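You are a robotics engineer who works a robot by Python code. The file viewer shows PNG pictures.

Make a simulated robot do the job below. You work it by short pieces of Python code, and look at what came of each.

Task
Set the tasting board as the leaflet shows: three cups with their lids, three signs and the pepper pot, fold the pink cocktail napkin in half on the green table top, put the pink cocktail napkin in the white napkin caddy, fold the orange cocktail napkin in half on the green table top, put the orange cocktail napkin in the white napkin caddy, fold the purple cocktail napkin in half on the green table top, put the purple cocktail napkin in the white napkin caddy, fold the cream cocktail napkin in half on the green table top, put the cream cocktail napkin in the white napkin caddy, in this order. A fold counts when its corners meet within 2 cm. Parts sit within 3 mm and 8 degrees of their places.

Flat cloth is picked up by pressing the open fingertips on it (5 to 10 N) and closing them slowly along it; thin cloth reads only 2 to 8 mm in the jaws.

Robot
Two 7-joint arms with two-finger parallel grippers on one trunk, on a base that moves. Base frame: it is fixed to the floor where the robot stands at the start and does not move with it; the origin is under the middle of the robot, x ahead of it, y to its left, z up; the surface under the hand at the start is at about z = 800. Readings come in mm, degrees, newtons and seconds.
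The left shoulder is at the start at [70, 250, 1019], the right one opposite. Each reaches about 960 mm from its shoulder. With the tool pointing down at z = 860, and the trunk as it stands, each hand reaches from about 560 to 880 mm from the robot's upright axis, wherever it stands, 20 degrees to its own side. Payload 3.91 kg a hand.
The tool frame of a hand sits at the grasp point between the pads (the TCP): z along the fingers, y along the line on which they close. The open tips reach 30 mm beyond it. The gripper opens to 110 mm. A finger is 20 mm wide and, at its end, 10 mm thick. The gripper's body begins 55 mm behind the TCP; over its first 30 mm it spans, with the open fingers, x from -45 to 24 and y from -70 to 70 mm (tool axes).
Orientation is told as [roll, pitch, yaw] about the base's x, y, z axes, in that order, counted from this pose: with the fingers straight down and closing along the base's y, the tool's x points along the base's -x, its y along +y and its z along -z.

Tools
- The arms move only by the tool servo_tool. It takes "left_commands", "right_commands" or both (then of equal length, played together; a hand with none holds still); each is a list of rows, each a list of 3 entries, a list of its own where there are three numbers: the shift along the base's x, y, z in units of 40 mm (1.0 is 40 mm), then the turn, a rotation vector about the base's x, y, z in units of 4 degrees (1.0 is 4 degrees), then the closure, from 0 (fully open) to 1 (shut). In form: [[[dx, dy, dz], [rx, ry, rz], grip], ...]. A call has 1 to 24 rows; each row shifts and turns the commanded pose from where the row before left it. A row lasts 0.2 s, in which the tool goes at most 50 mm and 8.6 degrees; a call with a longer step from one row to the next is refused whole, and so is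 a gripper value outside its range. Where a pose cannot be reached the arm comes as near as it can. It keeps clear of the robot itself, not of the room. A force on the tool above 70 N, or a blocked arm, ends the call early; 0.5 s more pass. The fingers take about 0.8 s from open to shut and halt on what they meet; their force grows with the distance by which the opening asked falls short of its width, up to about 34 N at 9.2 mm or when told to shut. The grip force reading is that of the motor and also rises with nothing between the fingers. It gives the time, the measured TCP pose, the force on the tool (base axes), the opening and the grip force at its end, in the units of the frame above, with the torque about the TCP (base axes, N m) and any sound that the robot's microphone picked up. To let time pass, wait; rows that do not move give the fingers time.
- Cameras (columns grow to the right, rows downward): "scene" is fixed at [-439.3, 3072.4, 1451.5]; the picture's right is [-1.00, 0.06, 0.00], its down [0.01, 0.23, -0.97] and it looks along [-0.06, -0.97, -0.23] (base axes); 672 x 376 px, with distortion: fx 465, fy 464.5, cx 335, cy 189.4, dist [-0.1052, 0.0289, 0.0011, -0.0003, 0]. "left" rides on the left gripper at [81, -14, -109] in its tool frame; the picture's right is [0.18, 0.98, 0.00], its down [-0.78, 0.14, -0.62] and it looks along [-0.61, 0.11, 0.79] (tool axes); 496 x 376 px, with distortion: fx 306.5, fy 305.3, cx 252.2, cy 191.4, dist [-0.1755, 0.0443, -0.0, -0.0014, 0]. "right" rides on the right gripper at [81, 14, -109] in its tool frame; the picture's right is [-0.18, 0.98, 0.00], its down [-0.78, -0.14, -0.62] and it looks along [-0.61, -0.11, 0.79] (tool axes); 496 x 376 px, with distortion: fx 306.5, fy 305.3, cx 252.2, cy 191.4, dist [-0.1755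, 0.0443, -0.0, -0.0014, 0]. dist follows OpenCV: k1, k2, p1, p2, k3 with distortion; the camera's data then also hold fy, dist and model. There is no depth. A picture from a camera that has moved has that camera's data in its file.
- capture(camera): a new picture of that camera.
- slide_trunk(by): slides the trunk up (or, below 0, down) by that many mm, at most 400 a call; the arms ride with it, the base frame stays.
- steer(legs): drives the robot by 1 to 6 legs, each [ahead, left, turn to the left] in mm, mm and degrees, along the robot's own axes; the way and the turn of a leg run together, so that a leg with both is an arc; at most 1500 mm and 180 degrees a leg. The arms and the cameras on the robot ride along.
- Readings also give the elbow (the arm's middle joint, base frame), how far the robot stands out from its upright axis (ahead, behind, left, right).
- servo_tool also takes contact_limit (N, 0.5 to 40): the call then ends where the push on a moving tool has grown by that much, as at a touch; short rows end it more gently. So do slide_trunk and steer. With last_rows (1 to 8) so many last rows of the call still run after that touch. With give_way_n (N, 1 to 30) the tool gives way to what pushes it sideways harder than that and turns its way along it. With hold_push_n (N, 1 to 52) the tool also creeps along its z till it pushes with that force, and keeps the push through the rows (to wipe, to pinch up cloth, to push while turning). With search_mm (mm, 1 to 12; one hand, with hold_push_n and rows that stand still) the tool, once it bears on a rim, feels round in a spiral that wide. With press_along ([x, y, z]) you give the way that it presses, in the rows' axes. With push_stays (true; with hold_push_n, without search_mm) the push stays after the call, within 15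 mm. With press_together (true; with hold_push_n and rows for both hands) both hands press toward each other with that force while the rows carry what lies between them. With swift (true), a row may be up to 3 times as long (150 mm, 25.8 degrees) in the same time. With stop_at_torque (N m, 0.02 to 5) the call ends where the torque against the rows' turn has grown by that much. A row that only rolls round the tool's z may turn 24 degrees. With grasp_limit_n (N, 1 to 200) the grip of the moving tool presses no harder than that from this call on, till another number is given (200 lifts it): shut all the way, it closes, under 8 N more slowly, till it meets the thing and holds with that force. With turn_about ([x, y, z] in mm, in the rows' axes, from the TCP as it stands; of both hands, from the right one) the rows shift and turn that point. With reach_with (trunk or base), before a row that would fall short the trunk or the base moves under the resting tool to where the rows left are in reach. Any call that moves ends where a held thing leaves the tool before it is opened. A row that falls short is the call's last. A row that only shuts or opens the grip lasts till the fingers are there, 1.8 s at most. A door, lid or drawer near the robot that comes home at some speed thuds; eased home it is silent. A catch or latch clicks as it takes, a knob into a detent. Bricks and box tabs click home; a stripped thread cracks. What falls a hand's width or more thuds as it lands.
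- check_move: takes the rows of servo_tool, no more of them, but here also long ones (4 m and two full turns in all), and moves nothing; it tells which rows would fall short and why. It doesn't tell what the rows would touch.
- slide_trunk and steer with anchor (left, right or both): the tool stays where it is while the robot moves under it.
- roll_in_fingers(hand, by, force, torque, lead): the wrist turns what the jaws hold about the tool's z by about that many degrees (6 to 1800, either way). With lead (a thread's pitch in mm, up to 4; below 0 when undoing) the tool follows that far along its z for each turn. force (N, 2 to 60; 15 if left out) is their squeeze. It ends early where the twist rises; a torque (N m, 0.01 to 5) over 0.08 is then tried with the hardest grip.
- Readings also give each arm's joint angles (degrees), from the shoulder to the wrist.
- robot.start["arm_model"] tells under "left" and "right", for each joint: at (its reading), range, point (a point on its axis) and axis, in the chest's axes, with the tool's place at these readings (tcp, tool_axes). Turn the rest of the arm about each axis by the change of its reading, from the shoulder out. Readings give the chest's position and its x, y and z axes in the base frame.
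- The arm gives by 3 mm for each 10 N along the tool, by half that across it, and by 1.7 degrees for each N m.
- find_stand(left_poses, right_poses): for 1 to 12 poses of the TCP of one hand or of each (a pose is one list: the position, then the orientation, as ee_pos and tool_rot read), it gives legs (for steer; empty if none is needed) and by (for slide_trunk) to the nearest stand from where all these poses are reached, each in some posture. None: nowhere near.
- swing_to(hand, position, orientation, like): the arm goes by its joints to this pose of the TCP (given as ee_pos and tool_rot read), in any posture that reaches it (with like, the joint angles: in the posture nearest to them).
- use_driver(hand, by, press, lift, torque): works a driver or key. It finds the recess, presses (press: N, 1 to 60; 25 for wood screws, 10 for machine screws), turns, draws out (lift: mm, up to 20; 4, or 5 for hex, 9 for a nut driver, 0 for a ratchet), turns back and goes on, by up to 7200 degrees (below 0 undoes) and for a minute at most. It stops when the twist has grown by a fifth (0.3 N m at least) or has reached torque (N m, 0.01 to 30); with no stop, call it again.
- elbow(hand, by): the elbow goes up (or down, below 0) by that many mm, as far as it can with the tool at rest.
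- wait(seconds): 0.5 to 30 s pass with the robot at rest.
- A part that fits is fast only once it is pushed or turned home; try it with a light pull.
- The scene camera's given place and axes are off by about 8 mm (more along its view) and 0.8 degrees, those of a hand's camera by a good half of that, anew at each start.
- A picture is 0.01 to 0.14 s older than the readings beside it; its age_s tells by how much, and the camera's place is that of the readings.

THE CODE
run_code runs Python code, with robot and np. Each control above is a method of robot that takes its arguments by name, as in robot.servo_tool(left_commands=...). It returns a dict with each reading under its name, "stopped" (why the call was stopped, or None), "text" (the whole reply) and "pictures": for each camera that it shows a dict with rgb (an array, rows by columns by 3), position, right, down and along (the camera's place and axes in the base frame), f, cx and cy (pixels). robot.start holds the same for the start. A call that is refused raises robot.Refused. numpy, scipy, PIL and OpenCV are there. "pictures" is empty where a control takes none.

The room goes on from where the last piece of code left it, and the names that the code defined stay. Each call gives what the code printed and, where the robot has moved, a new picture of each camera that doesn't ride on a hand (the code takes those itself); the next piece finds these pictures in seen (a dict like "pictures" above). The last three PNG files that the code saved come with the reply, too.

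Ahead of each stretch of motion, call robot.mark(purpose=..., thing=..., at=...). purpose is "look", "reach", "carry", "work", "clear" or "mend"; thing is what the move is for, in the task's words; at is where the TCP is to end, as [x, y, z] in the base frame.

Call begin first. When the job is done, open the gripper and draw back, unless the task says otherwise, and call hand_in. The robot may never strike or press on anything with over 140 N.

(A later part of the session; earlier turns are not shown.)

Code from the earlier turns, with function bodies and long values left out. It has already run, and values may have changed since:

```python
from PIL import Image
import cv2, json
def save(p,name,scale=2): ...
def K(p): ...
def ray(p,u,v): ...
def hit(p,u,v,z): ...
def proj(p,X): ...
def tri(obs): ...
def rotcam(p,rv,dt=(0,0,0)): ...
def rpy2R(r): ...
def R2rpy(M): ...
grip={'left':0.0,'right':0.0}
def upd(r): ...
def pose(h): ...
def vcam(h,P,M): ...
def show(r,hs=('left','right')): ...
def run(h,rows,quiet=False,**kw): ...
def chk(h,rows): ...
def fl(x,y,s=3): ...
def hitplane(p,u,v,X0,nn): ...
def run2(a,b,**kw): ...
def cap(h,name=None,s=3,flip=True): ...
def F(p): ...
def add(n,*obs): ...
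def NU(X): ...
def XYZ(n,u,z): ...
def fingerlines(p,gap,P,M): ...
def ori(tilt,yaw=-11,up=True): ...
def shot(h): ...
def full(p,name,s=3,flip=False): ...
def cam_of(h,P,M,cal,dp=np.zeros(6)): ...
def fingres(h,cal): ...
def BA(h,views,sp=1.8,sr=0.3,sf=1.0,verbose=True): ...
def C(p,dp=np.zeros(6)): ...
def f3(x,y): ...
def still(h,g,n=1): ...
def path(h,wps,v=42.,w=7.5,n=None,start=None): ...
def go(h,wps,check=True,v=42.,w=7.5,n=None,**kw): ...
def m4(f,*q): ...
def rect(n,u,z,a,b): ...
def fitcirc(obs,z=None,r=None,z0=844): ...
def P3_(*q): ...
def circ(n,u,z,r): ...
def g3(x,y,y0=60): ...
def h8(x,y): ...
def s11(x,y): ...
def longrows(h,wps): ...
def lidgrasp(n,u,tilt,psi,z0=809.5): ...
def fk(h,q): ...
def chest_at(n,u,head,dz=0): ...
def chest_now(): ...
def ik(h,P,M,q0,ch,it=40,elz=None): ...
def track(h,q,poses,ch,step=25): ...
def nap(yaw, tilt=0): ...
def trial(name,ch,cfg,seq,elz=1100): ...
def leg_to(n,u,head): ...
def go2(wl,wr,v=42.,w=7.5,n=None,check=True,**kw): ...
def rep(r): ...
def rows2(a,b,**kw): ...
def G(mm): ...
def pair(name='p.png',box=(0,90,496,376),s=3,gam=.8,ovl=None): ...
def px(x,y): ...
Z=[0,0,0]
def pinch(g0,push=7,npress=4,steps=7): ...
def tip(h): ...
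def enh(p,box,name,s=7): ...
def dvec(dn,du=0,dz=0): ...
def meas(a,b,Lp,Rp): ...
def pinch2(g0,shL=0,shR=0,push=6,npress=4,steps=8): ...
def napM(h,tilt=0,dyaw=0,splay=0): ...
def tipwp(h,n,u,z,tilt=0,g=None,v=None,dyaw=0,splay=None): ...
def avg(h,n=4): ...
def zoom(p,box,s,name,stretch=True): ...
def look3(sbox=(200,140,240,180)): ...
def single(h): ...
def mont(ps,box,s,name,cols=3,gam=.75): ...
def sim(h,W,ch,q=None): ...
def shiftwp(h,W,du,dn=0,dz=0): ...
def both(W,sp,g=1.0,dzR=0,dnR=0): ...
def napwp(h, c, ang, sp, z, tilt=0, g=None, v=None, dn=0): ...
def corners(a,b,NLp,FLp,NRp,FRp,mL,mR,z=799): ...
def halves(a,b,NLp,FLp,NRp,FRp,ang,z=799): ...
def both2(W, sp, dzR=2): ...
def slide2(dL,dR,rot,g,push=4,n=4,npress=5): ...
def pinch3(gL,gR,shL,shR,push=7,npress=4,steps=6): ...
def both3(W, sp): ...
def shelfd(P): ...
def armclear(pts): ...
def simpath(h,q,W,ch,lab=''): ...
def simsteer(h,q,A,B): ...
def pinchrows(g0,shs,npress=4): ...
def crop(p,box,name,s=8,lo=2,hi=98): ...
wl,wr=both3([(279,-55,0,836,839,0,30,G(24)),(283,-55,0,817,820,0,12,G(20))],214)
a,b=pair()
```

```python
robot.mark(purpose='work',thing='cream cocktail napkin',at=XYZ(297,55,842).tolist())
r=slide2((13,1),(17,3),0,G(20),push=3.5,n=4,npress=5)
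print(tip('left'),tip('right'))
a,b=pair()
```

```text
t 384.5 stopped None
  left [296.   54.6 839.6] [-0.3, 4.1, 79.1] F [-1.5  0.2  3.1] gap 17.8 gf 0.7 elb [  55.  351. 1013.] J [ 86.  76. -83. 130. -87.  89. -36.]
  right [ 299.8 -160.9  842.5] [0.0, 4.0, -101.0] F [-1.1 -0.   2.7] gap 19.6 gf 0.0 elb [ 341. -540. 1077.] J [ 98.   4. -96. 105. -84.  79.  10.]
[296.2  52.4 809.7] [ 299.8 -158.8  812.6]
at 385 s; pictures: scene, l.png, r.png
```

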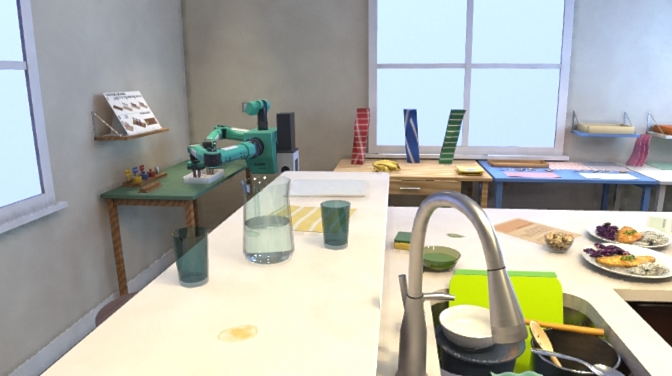

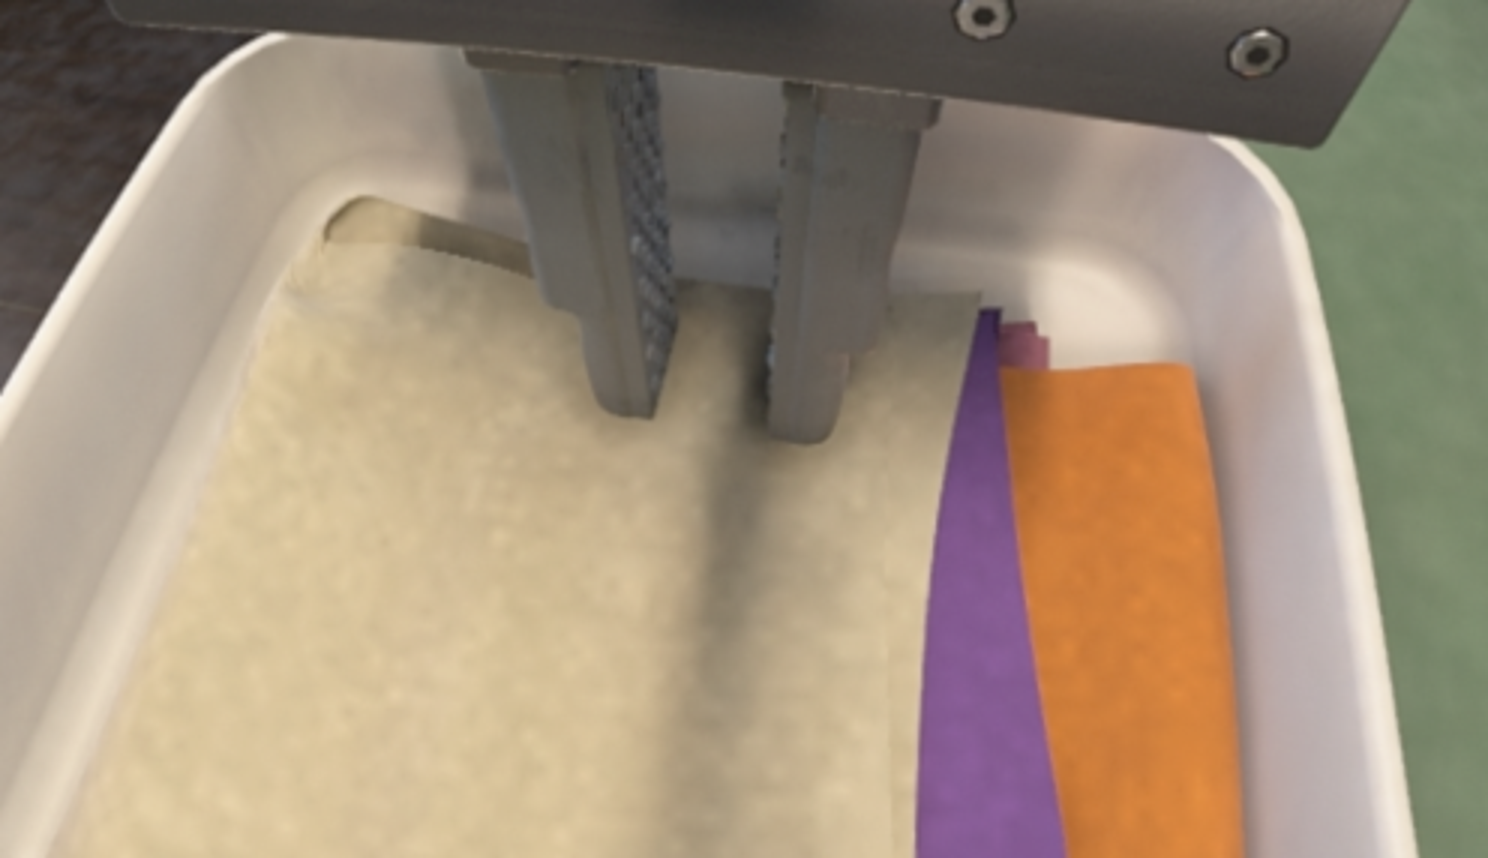

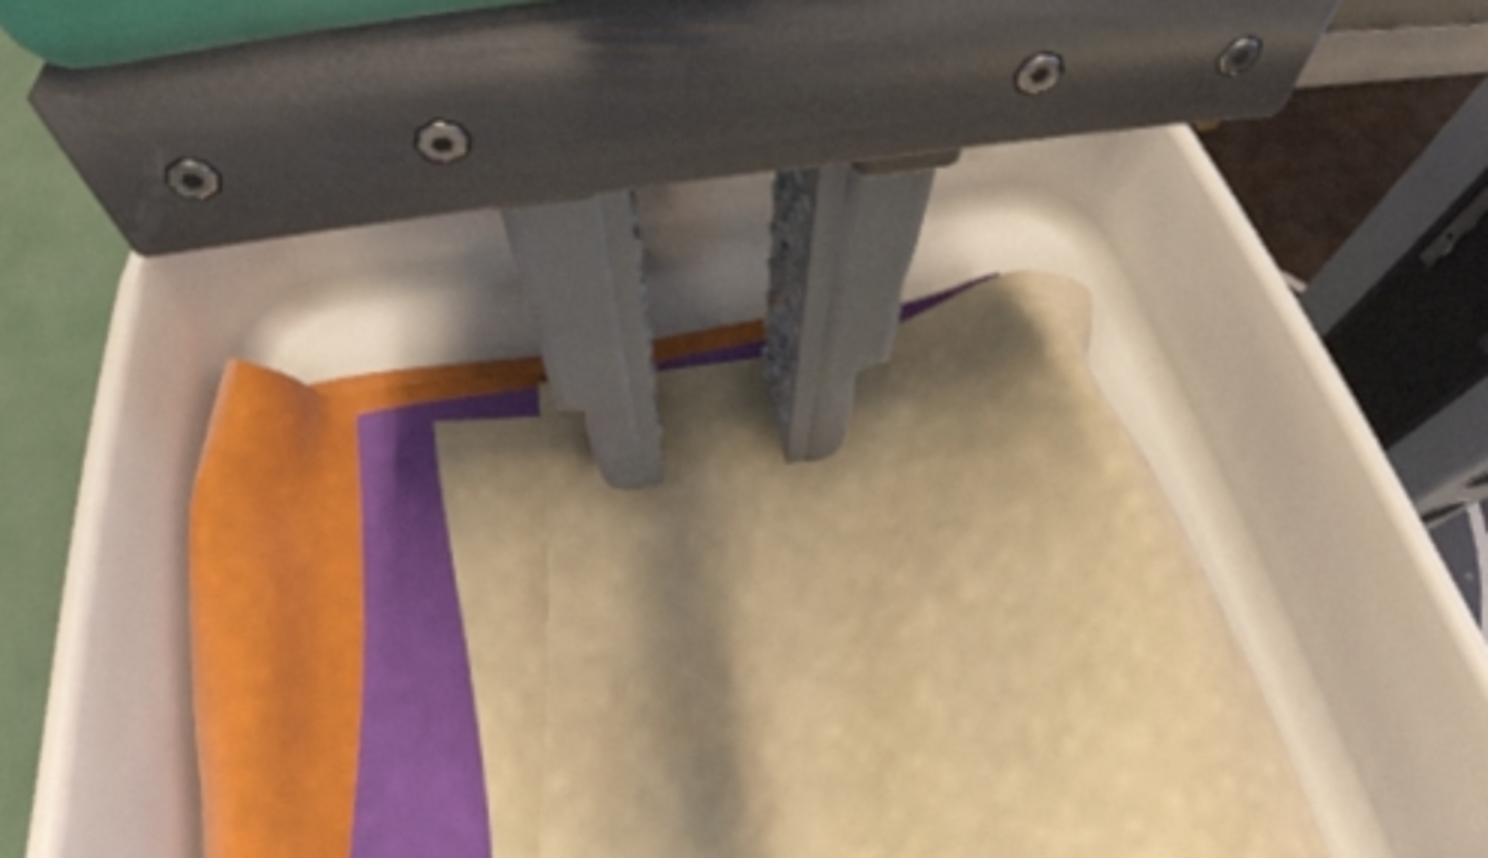

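```python
meas(a,b,[('low corner',(981,292),810),('low edge',(960,400),810),('low edge',(940,520),810),('low edge',(918,800),810),('top edge',(889,450),810),('top edge',(887,700),810),('top edge',(891,840),810),('purple',(1001,309),809),('near tip in',(654,417),810),('near tip out',(603,410),810),('far tip in',(772,438),810),('far tip out',(828,440),810),('crease',(328,235),812),('crease',(200,520),812),('orange',(1192,367),808)],
 [('low corner',(434,421),813),('low edge',(455,560),813),('low edge',(490,840),813),('top corner',(540,384),813),('top edge',(548,560),813),('top edge',(545,780),813),('purple',(359,415),812),('far tip in',(658,482),813),('far tip out',(608,484),813),('near tip in',(788,461),813),('near tip out',(836,455),813),('crease',(1090,300),812),('crease',(1200,600),812),('orange',(232,360),815)])
def crop2(p,box,name,s=8,lo=2,hi=98):
    x0,y0,x1,y1=box
    im=p['rgb'][y0:y1,x0:x1].astype(float)
    g=cv2.GaussianBlur(im.mean(2),(0,0),0.7)
    hp=g-cv2.GaussianBlur(g,(0,0),5)
    g=np.clip(128+hp*18,0,255)
    Image.fromarray(g.astype(np.uint8)).resize(((x1-x0)*s,(y1-y0)*s),Image.BICUBIC).save(name)
crop2(a,(230,170,370,376),'e1.png',s=5)
crop2(b,(130,200,270,376),'e2.png',s=5)
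```

```text
L low corner [339.2  77.6 810. ]
L low edge [336.3  55.1 810. ]
L low edge [334.2  33.5 810. ]
L low edge [334.4  -7.9 810. ]
L top edge [325.3  44.1 810. ]
L top edge [328.7   5.1 810. ]
L top edge [331.3 -13.6 810. ]
L purple [343.1  75.2 809. ]
L near tip in [286.5  43.5 810. ]
L near tip out [277.9  43.3 810. ]
L far tip in [306.3  43.1 810. ]
L far tip out [315.3  44.2 810. ]
L crease [216.3  68.6 812. ]
L crease [217.7  10.3 812. ]
L orange [378.4  69.2 808. ]
R low corner [ 349.2 -167.   813. ]
R low edge [ 346.2 -141.   813. ]
R low edge [343.3 -97.7 813. ]
R top corner [ 329.8 -171.5  813. ]
R top edge [ 330.9 -138.8  813. ]
R top edge [ 334.5 -105.1  813. ]
R purple [ 363.4 -170.8  812. ]
R far tip in [ 311.4 -149.4  813. ]
R far tip out [ 319.8 -150.4  813. ]
R near tip in [ 289.  -149.5  813. ]
R near tip out [ 280.6 -149.1  813. ]
R crease [ 223.1 -172.2  812. ]
R crease [ 226.4 -112.   812. ]
R orange [ 387.8 -184.5  815. ]
at 385 s; pictures: e1.png, e2.png
```

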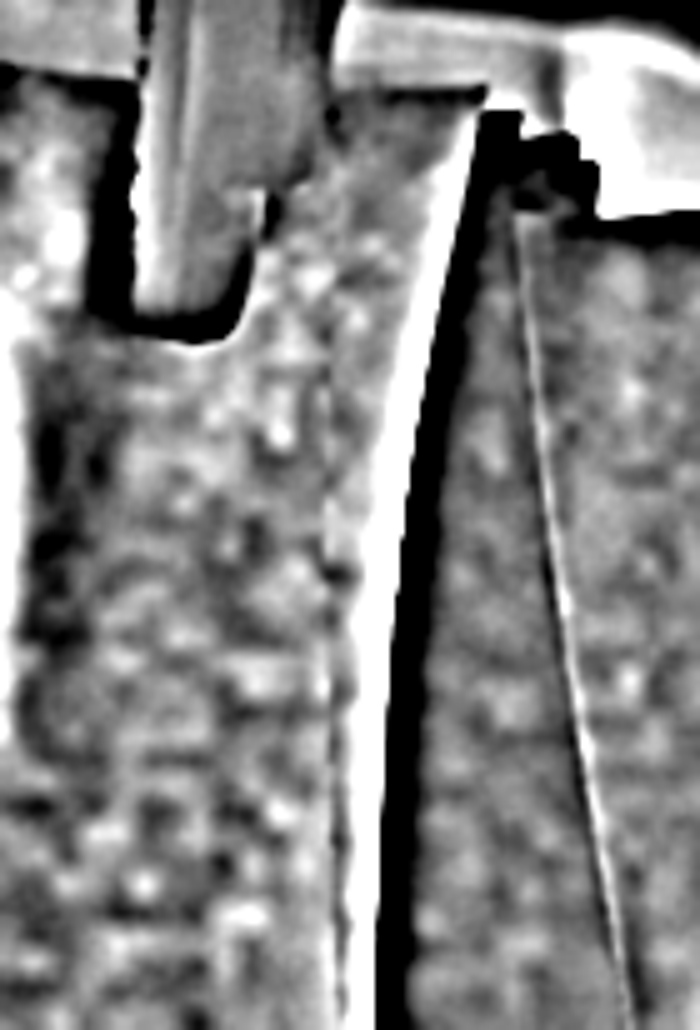

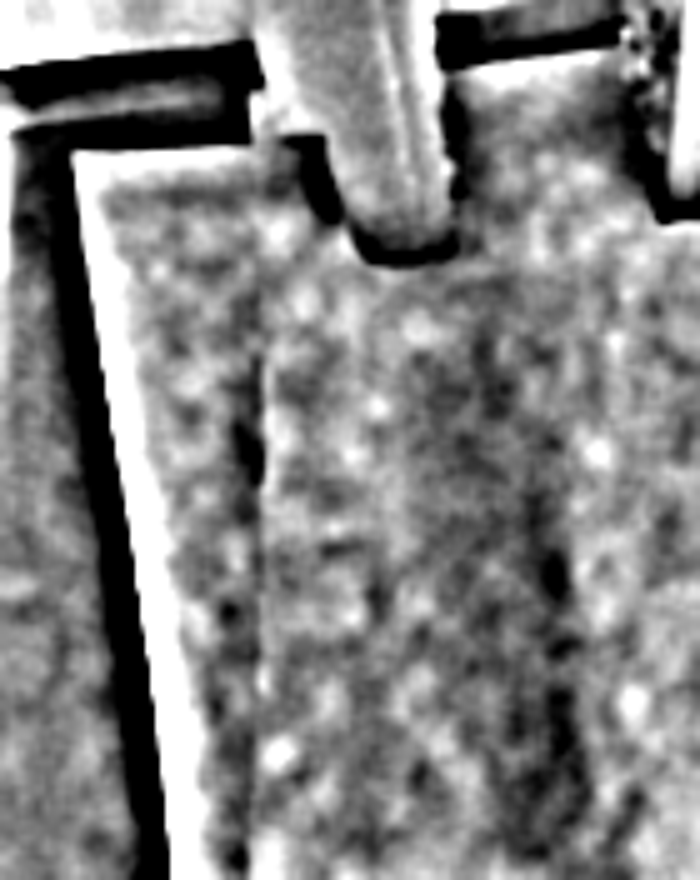

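```python
robot.mark(purpose='mend',thing='cream cocktail napkin',at=XYZ(327,62,843).tolist())
wl=[tipwp('left',296.5,52.5,817,0,G(20),10),tipwp('left',315,57,820,-1.5,G(13),18),tipwp('left',327,60,814,-2.5,G(13),10)]
wr=[tipwp('right',300,-158.8,820,0,G(20),10),tipwp('right',320,-156,823,-1.5,G(14),18),tipwp('right',334,-154,817,-2.5,G(14),10)]
go2(wl,wr)
print(tip('left'),tip('right'))
a,b=pair()
crop2(a,(200,170,340,376),'e1.png',s=5)
```

```text
t 386.0 stopped None
  left [328.3  62.4 842.2] [2.6, 3.9, 79.4] F [-0.1 -0.4 -0.4] gap 11.8 gf 0.0 elb [  80.  343. 1012.] J [ 86.  72. -83. 122. -85.  92. -40.]
  right [ 335.7 -155.7  846.6] [-2.2, 4.1, -101.1] F [-0.3  0.1  0.4] gap 13.3 gf 0.0 elb [ 343. -541. 1070.] J [ 98.   4. -95.  98. -81.  80.   3.]
[327.   60.3 812.3] [ 334.5 -153.6  816.7]
at 386 s; pictures: scene, l.png, r.png, e1.png
```

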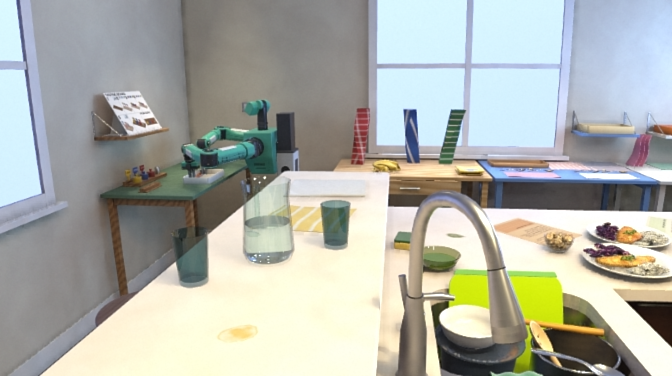

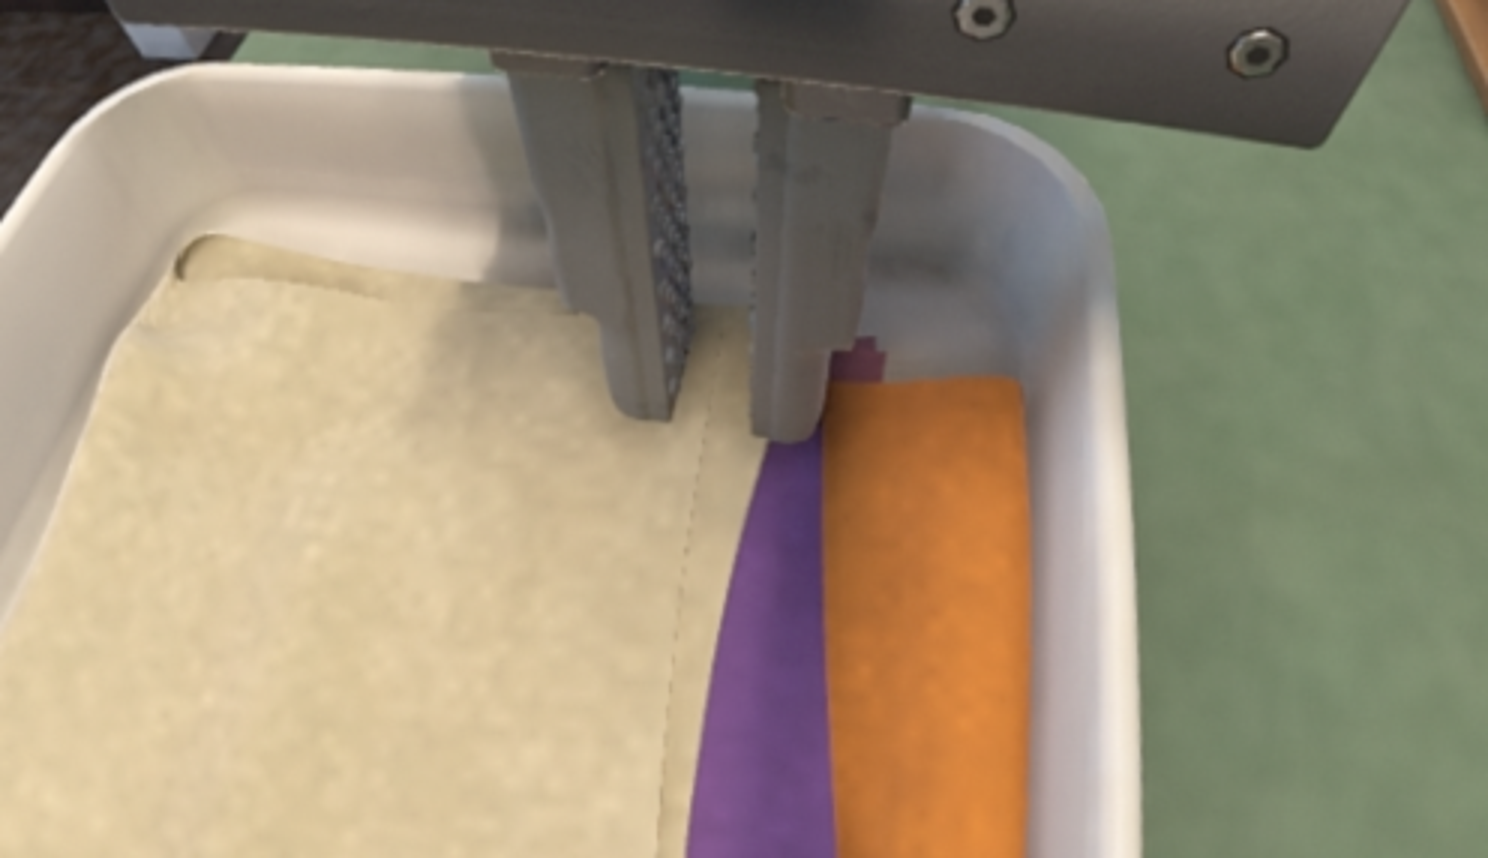

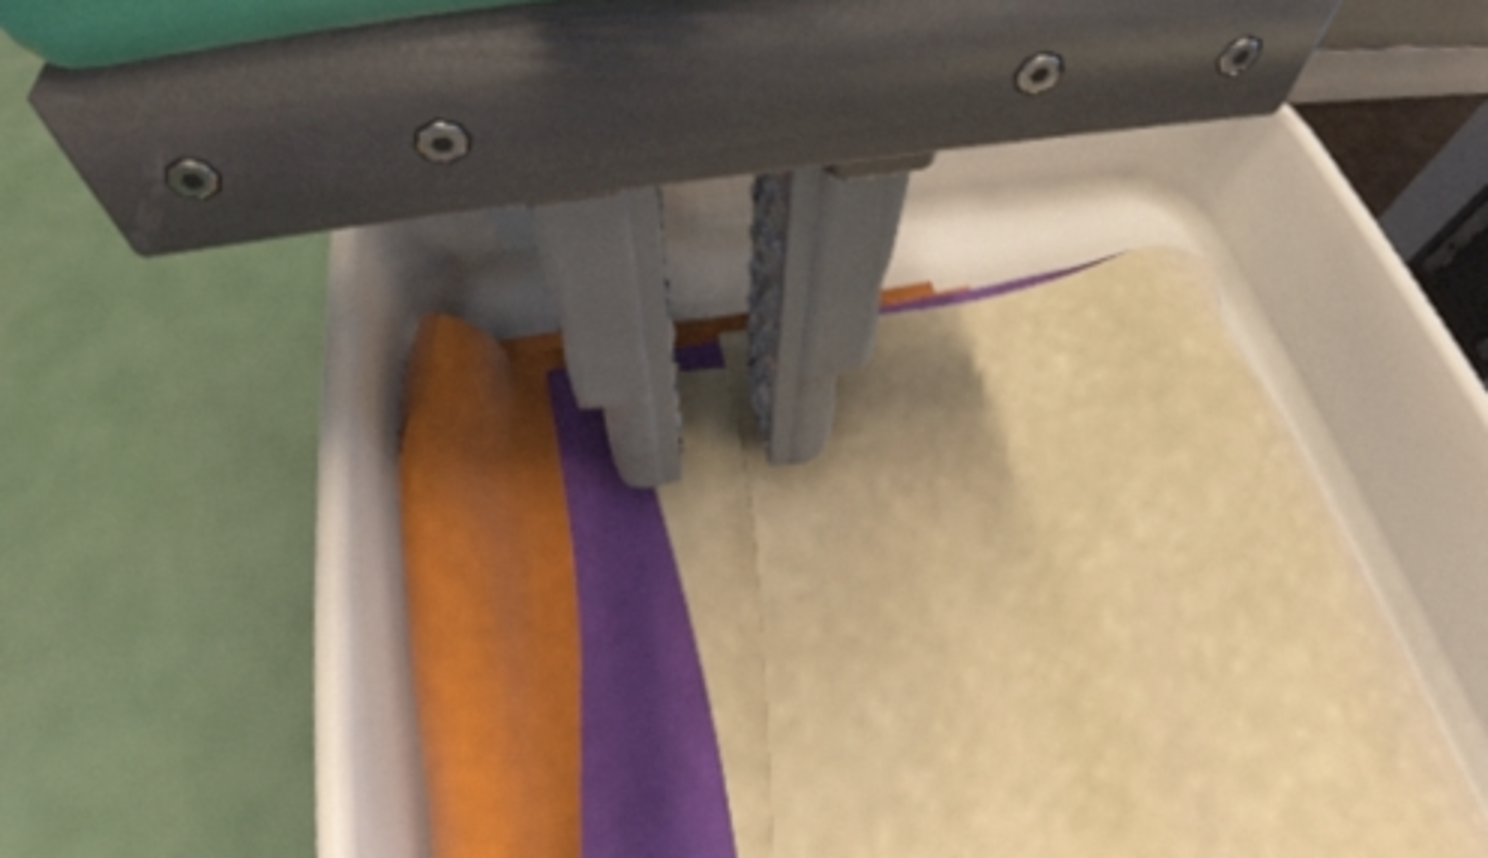

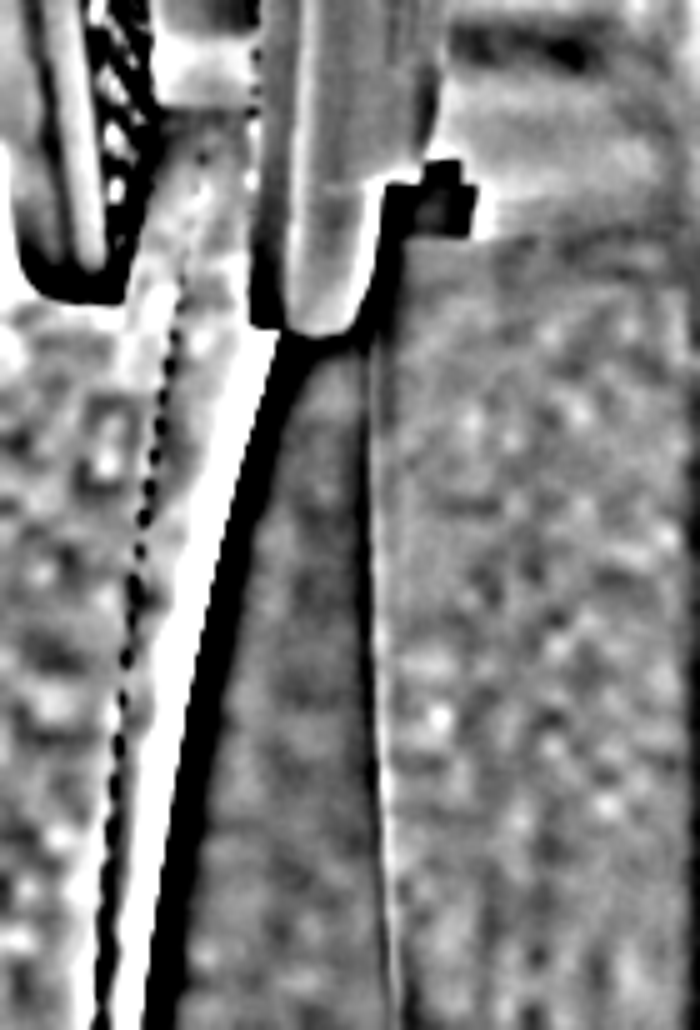

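```python
robot.mark(purpose='work',thing='cream cocktail napkin',at=XYZ(330,62,840).tolist())
L=[[dvec(-1.5),Z,G(13)]]+[[Z,Z,G(13)]]*5+[[dvec(3.7),Z,G(5)]]+[[Z,Z,G(5)]]
R=[[dvec(-1.5),Z,G(14)]]+[[Z,Z,G(14)]]*5+[[dvec(5.2),Z,G(3.2)]]+[[Z,Z,G(3.2)]]
r=rows2(L,R,hold_push_n=3.5)
print(tip('left'),tip('right'))
a,b=pair()
crop2(a,(200,170,340,376),'e1.png',s=5)
```

```text
t 388.3 stopped None
  left [330.5  61.5 838.7] [2.6, 3.9, 79.3] F [-0.8  0.5  3.1] gap 3.7 gf 0.0 elb [  82.  342. 1010.] J [ 85.  72. -83. 122. -86.  92. -40.]
  right [ 338.6 -156.1  842.1] [-2.3, 4.0, -101.1] F [-1.1  0.3  2.7] gap 3.0 gf 0.3 elb [ 343. -541. 1067.] J [ 97.   4. -95.  98. -82.  80.   3.]
[329.2  59.5 808.8] [ 337.4 -154.   812.2]
at 388 s; pictures: scene, l.png, r.png, e1.png
```

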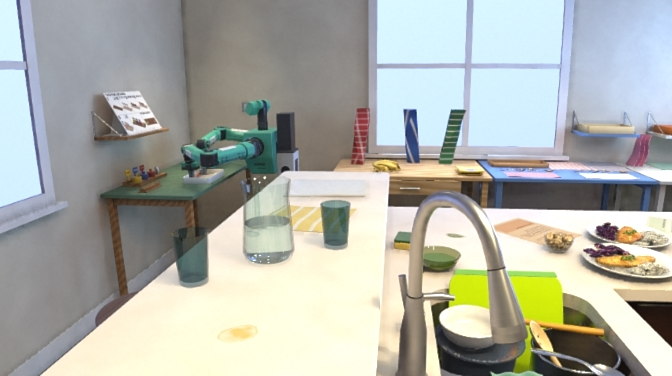

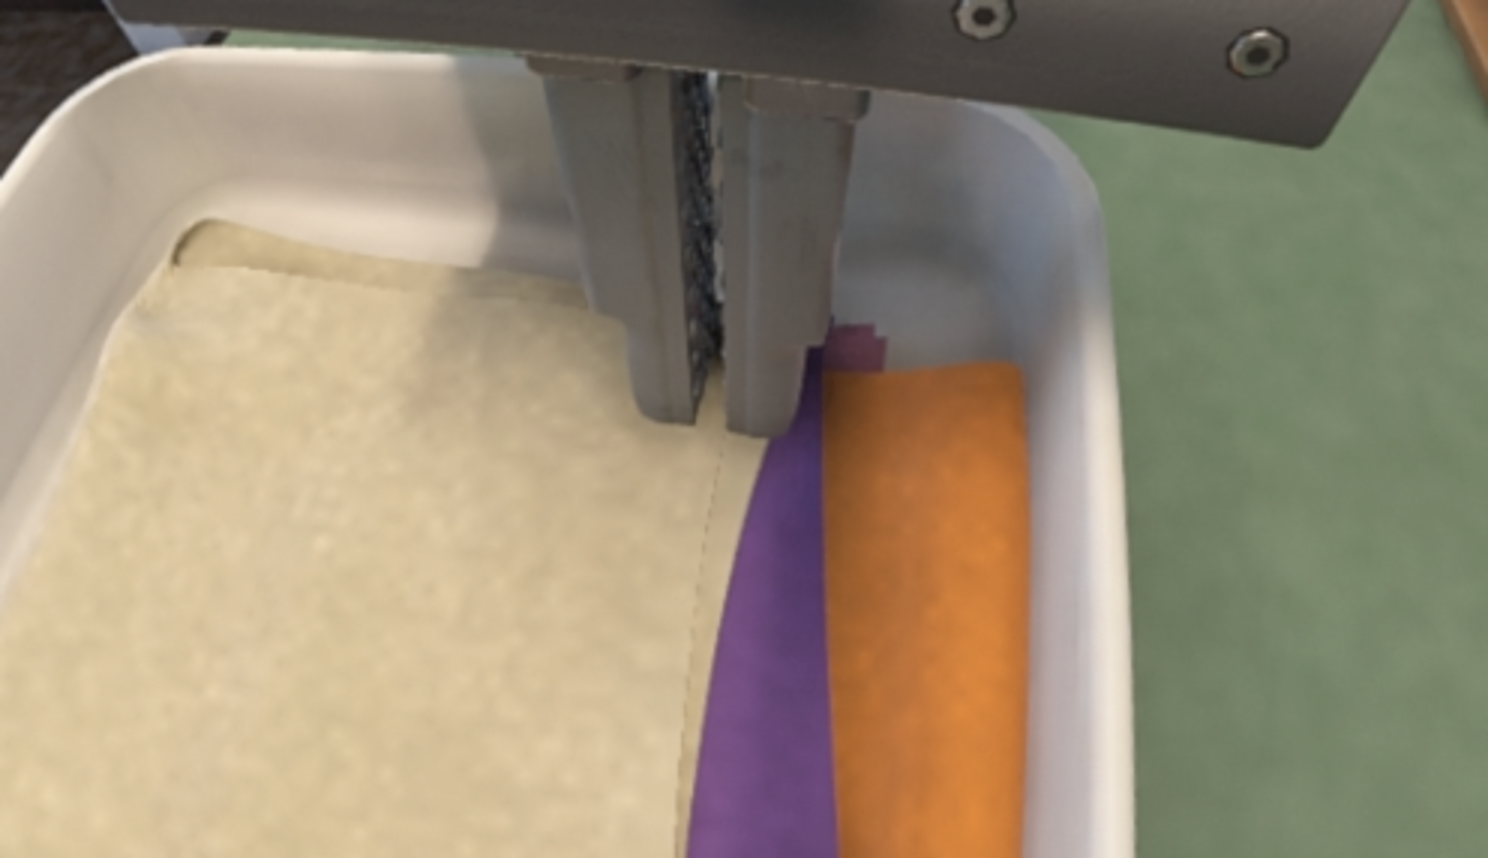

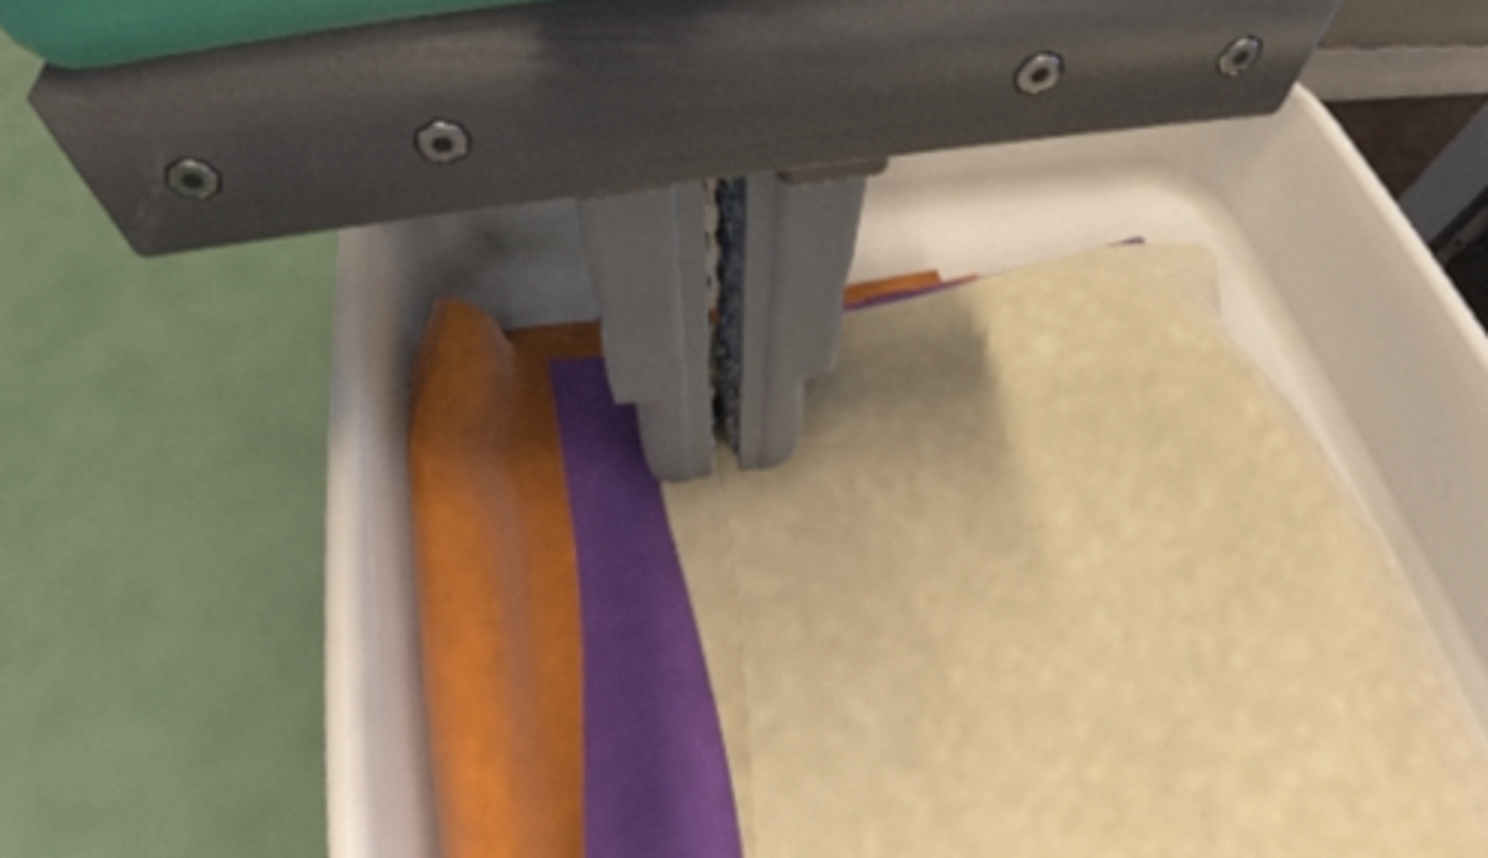

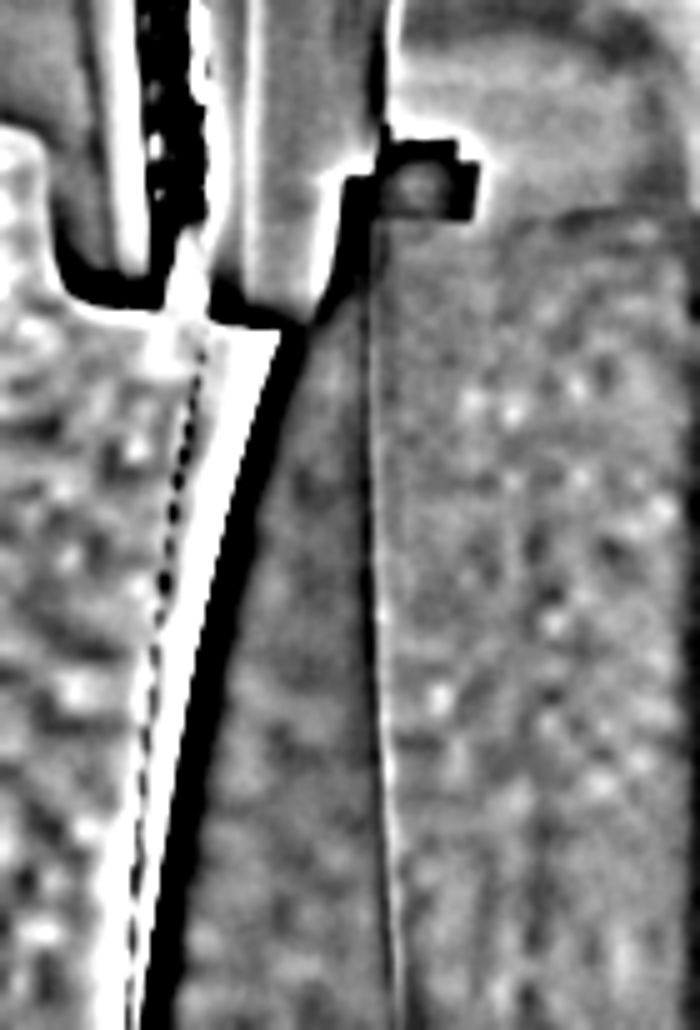

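```python
robot.mark(purpose='clear',thing='cream cocktail napkin',at=XYZ(330,62,866).tolist())
wl=[tipwp('left',329.2,59.5,816,-2.5,G(5),8),tipwp('left',329.2,59.5,822,-2.5,G(5),12),tipwp('left',329,59.5,836,-2.5,G(50),14)]
wr=[tipwp('right',337.4,-154,819,-2.5,G(3.2),8),tipwp('right',337.4,-154,825,-2.5,G(3.2),12),tipwp('right',337,-154,839,-2.5,G(50),14)]
go2(wl,wr)
print(tip('left'),tip('right'))
a,b=pair()
crop2(a,(200,170,340,376),'e1.png',s=5)
```

```text
t 389.5 stopped None
  left [330.1  61.7 864.1] [2.7, 4.0, 79.3] F [-0.3  0.4 -0.7] gap 50.3 gf 0.0 elb [  83.  341. 1016.] J [ 87.  72. -81. 122. -83.  95. -40.]
  right [ 338.5 -155.6  867.7] [-2.8, 4.3, -101.2] F [0.  0.3 0.3] gap 50.0 gf 0.1 elb [ 341. -542. 1079.] J [ 99.   5. -93.  97. -79.  82.   3.]
[328.7  59.6 834.2] [ 337.  -153.3  837.8]
at 390 s; pictures: scene, l.png, r.png, e1.png
```

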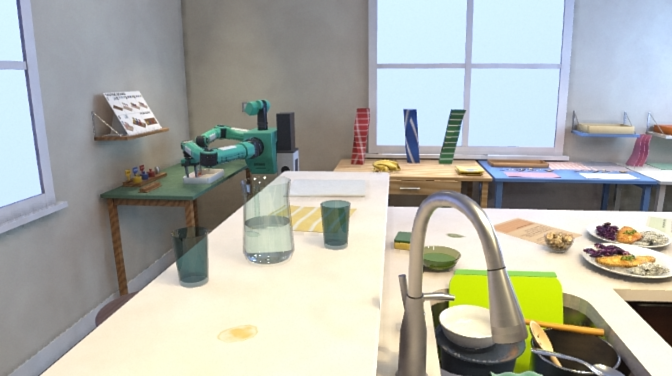

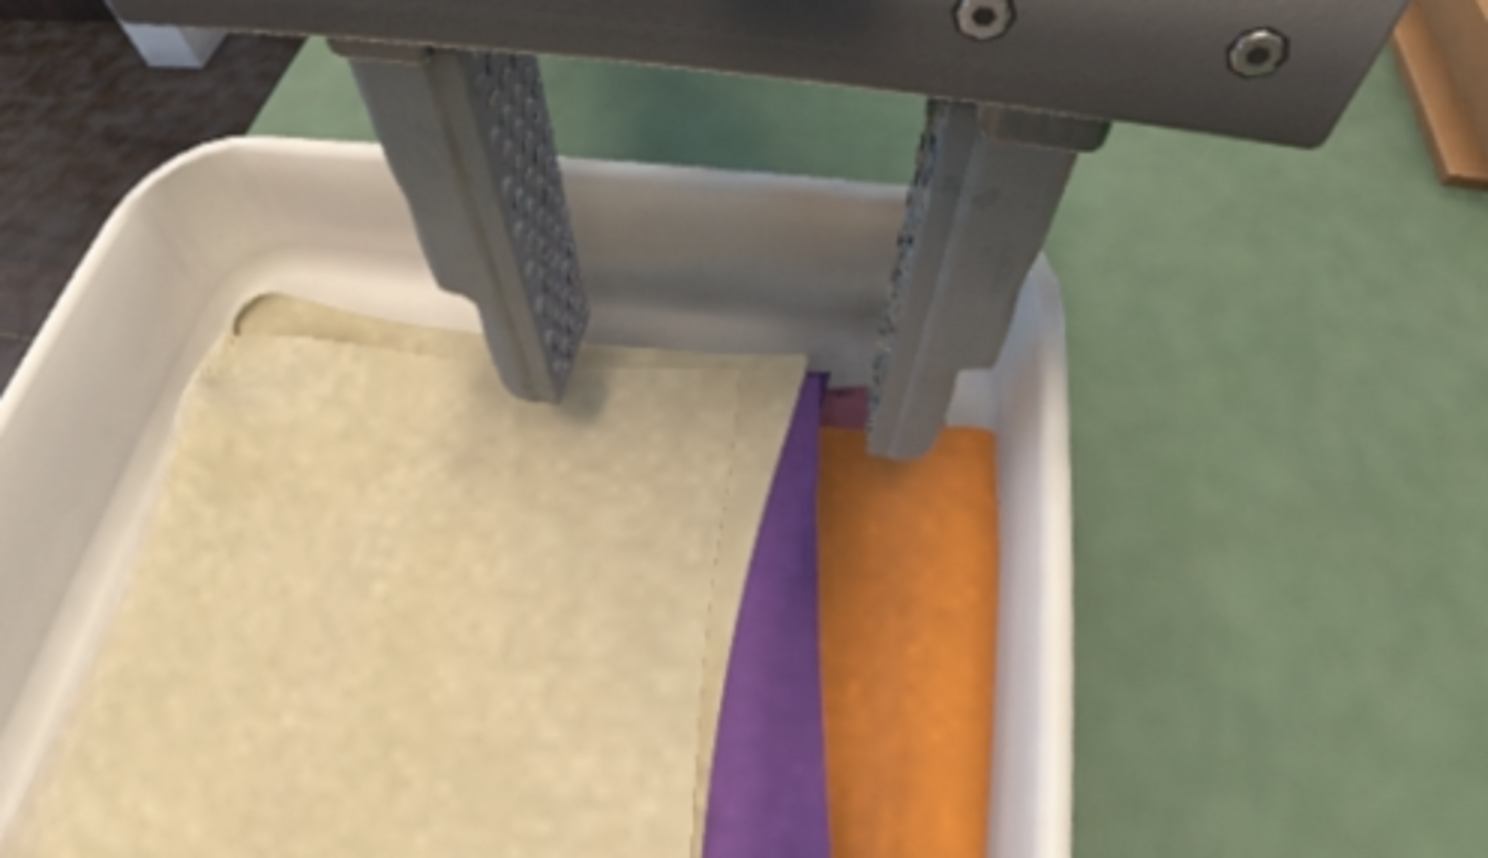

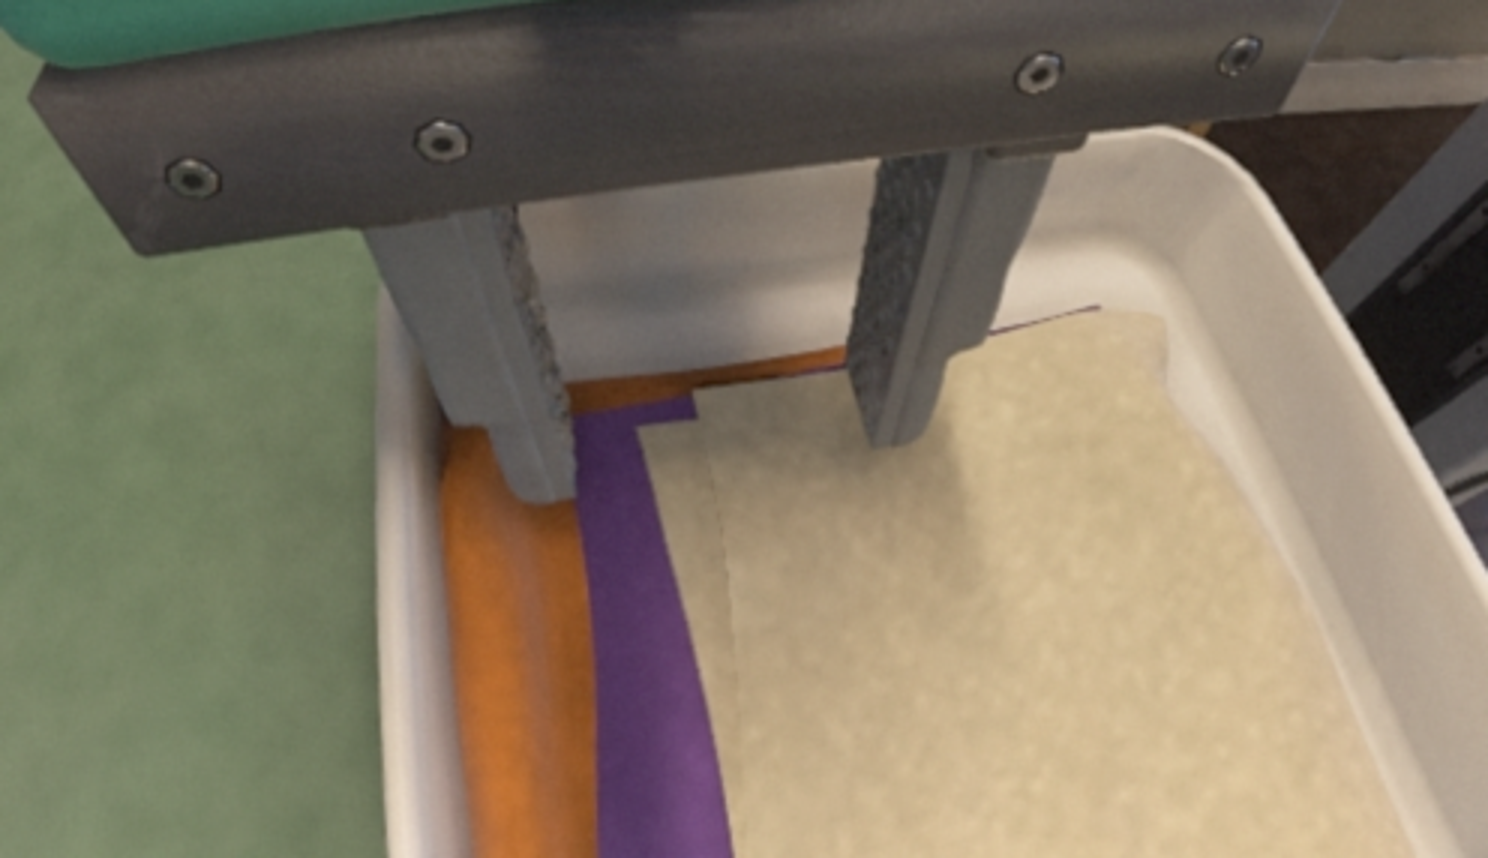

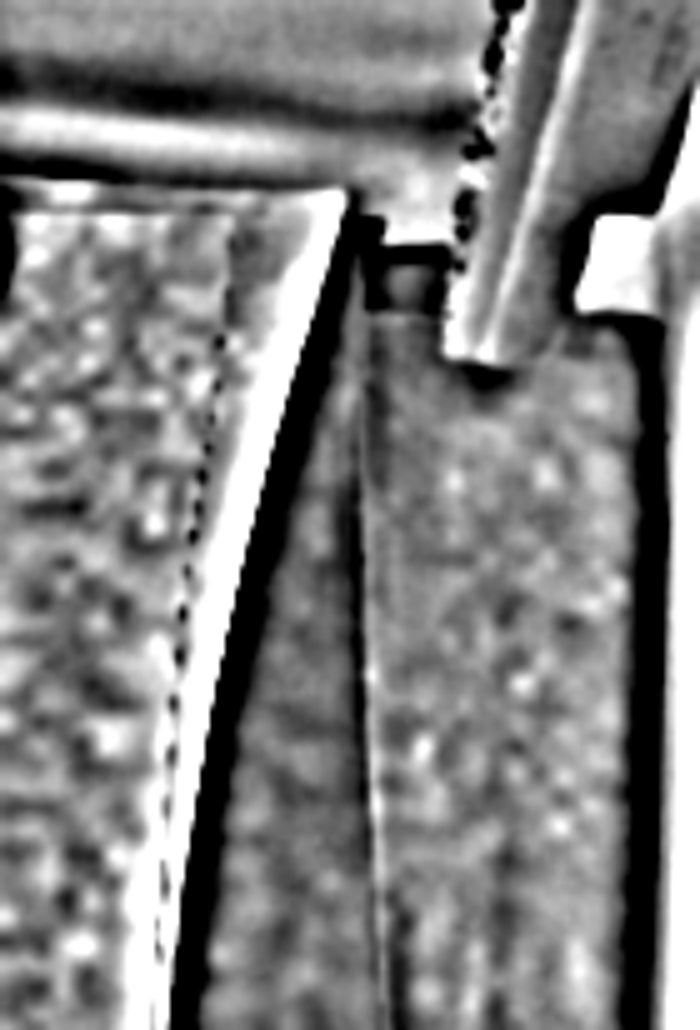

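```python
meas(a,b,[('low corner',(807,355),809),('top corner',(738,368),810),('purple',(829,373),808)],
 [('low corner',(636,428),812),('top corner',(693,389),813)])
def zoom(p,box,name,s=10,gam=.65):
    x0,y0,x1,y1=box
    Image.fromarray(((p['rgb'][y0:y1,x0:x1]/255.)**gam*255).astype(np.uint8)).resize(((x1-x0)*s,(y1-y0)*s),Image.BICUBIC).save(name)
zoom(a,(225,190,345,260),'e1.png')
zoom(b,(170,180,390,260),'e2.png',s=6)
```

```text
L low corner [340.7  80.9 809. ]
L top corner [327.5  75.4 810. ]
L purple [345.5  77.9 808. ]
R low corner [ 350.2 -166.6  812. ]
R top corner [ 337.4 -173.4  813. ]
at 390 s; pictures: e1.png, e2.png
```

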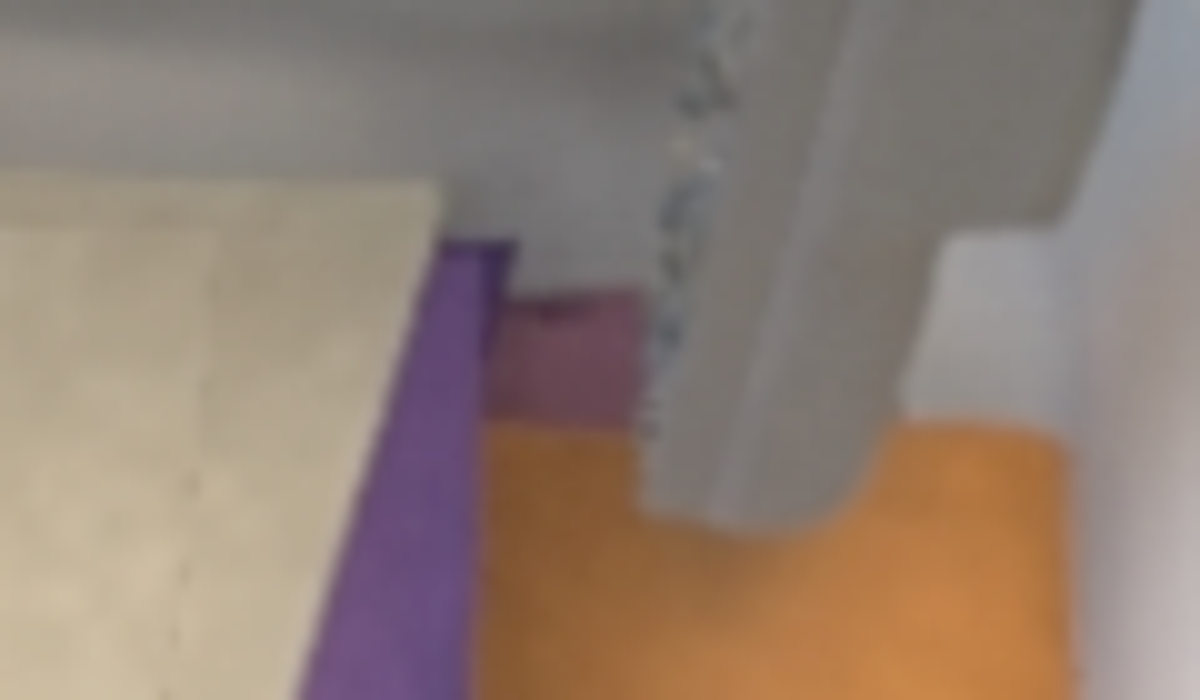

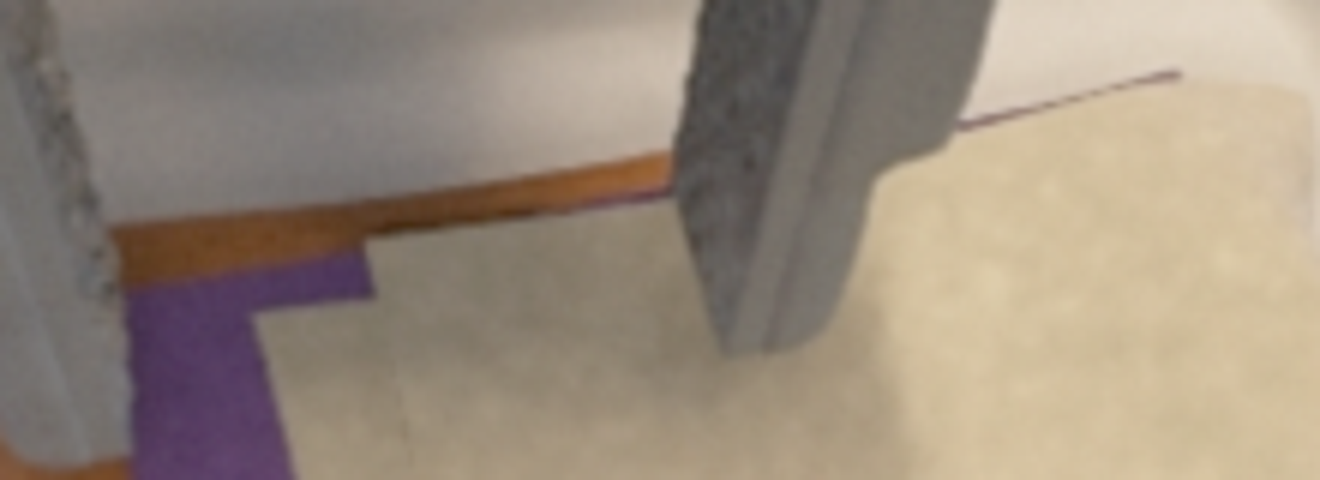

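```python
robot.mark(purpose='clear',thing='white napkin caddy',at=XYZ(290,80,1010).tolist())
wl=[tipwp('left',322,61,866,-1.5,G(55),25),tipwp('left',305,68,925,0,0.0,38),tipwp('left',290,78,980,0,0.0,30)]
wr=[tipwp('right',328,-156,869,-1.5,G(55),25),tipwp('right',308,-170,928,0,0.0,38),tipwp('right',290,-188,983,0,0.0,30)]
go2(wl,wr)
print(tip('left'),tip('right'))
a,b=pair(box=(0,0,496,376))
```

```text
t 391.4 stopped None
  left [ 290.7   80.4 1009.5] [-0.1, 3.9, 78.8] F [-0.6 -0.   0. ] gap 109.9 gf 0.1 elb [  64.  347. 1051.] J [102.  74. -72. 122. -68. 110. -37.]
  right [ 290.5 -189.7 1013.2] [0.0, 3.8, -101.1] F [0.1 0.1 0.5] gap 109.9 gf 0.2 elb [ 318. -571. 1161.] J [111.   9. -82. 103. -68.  92.   8.]
[290.7  78.4 979.6] [ 290.5 -187.8  983.3]
at 391 s; pictures: scene, l.png, r.png
```

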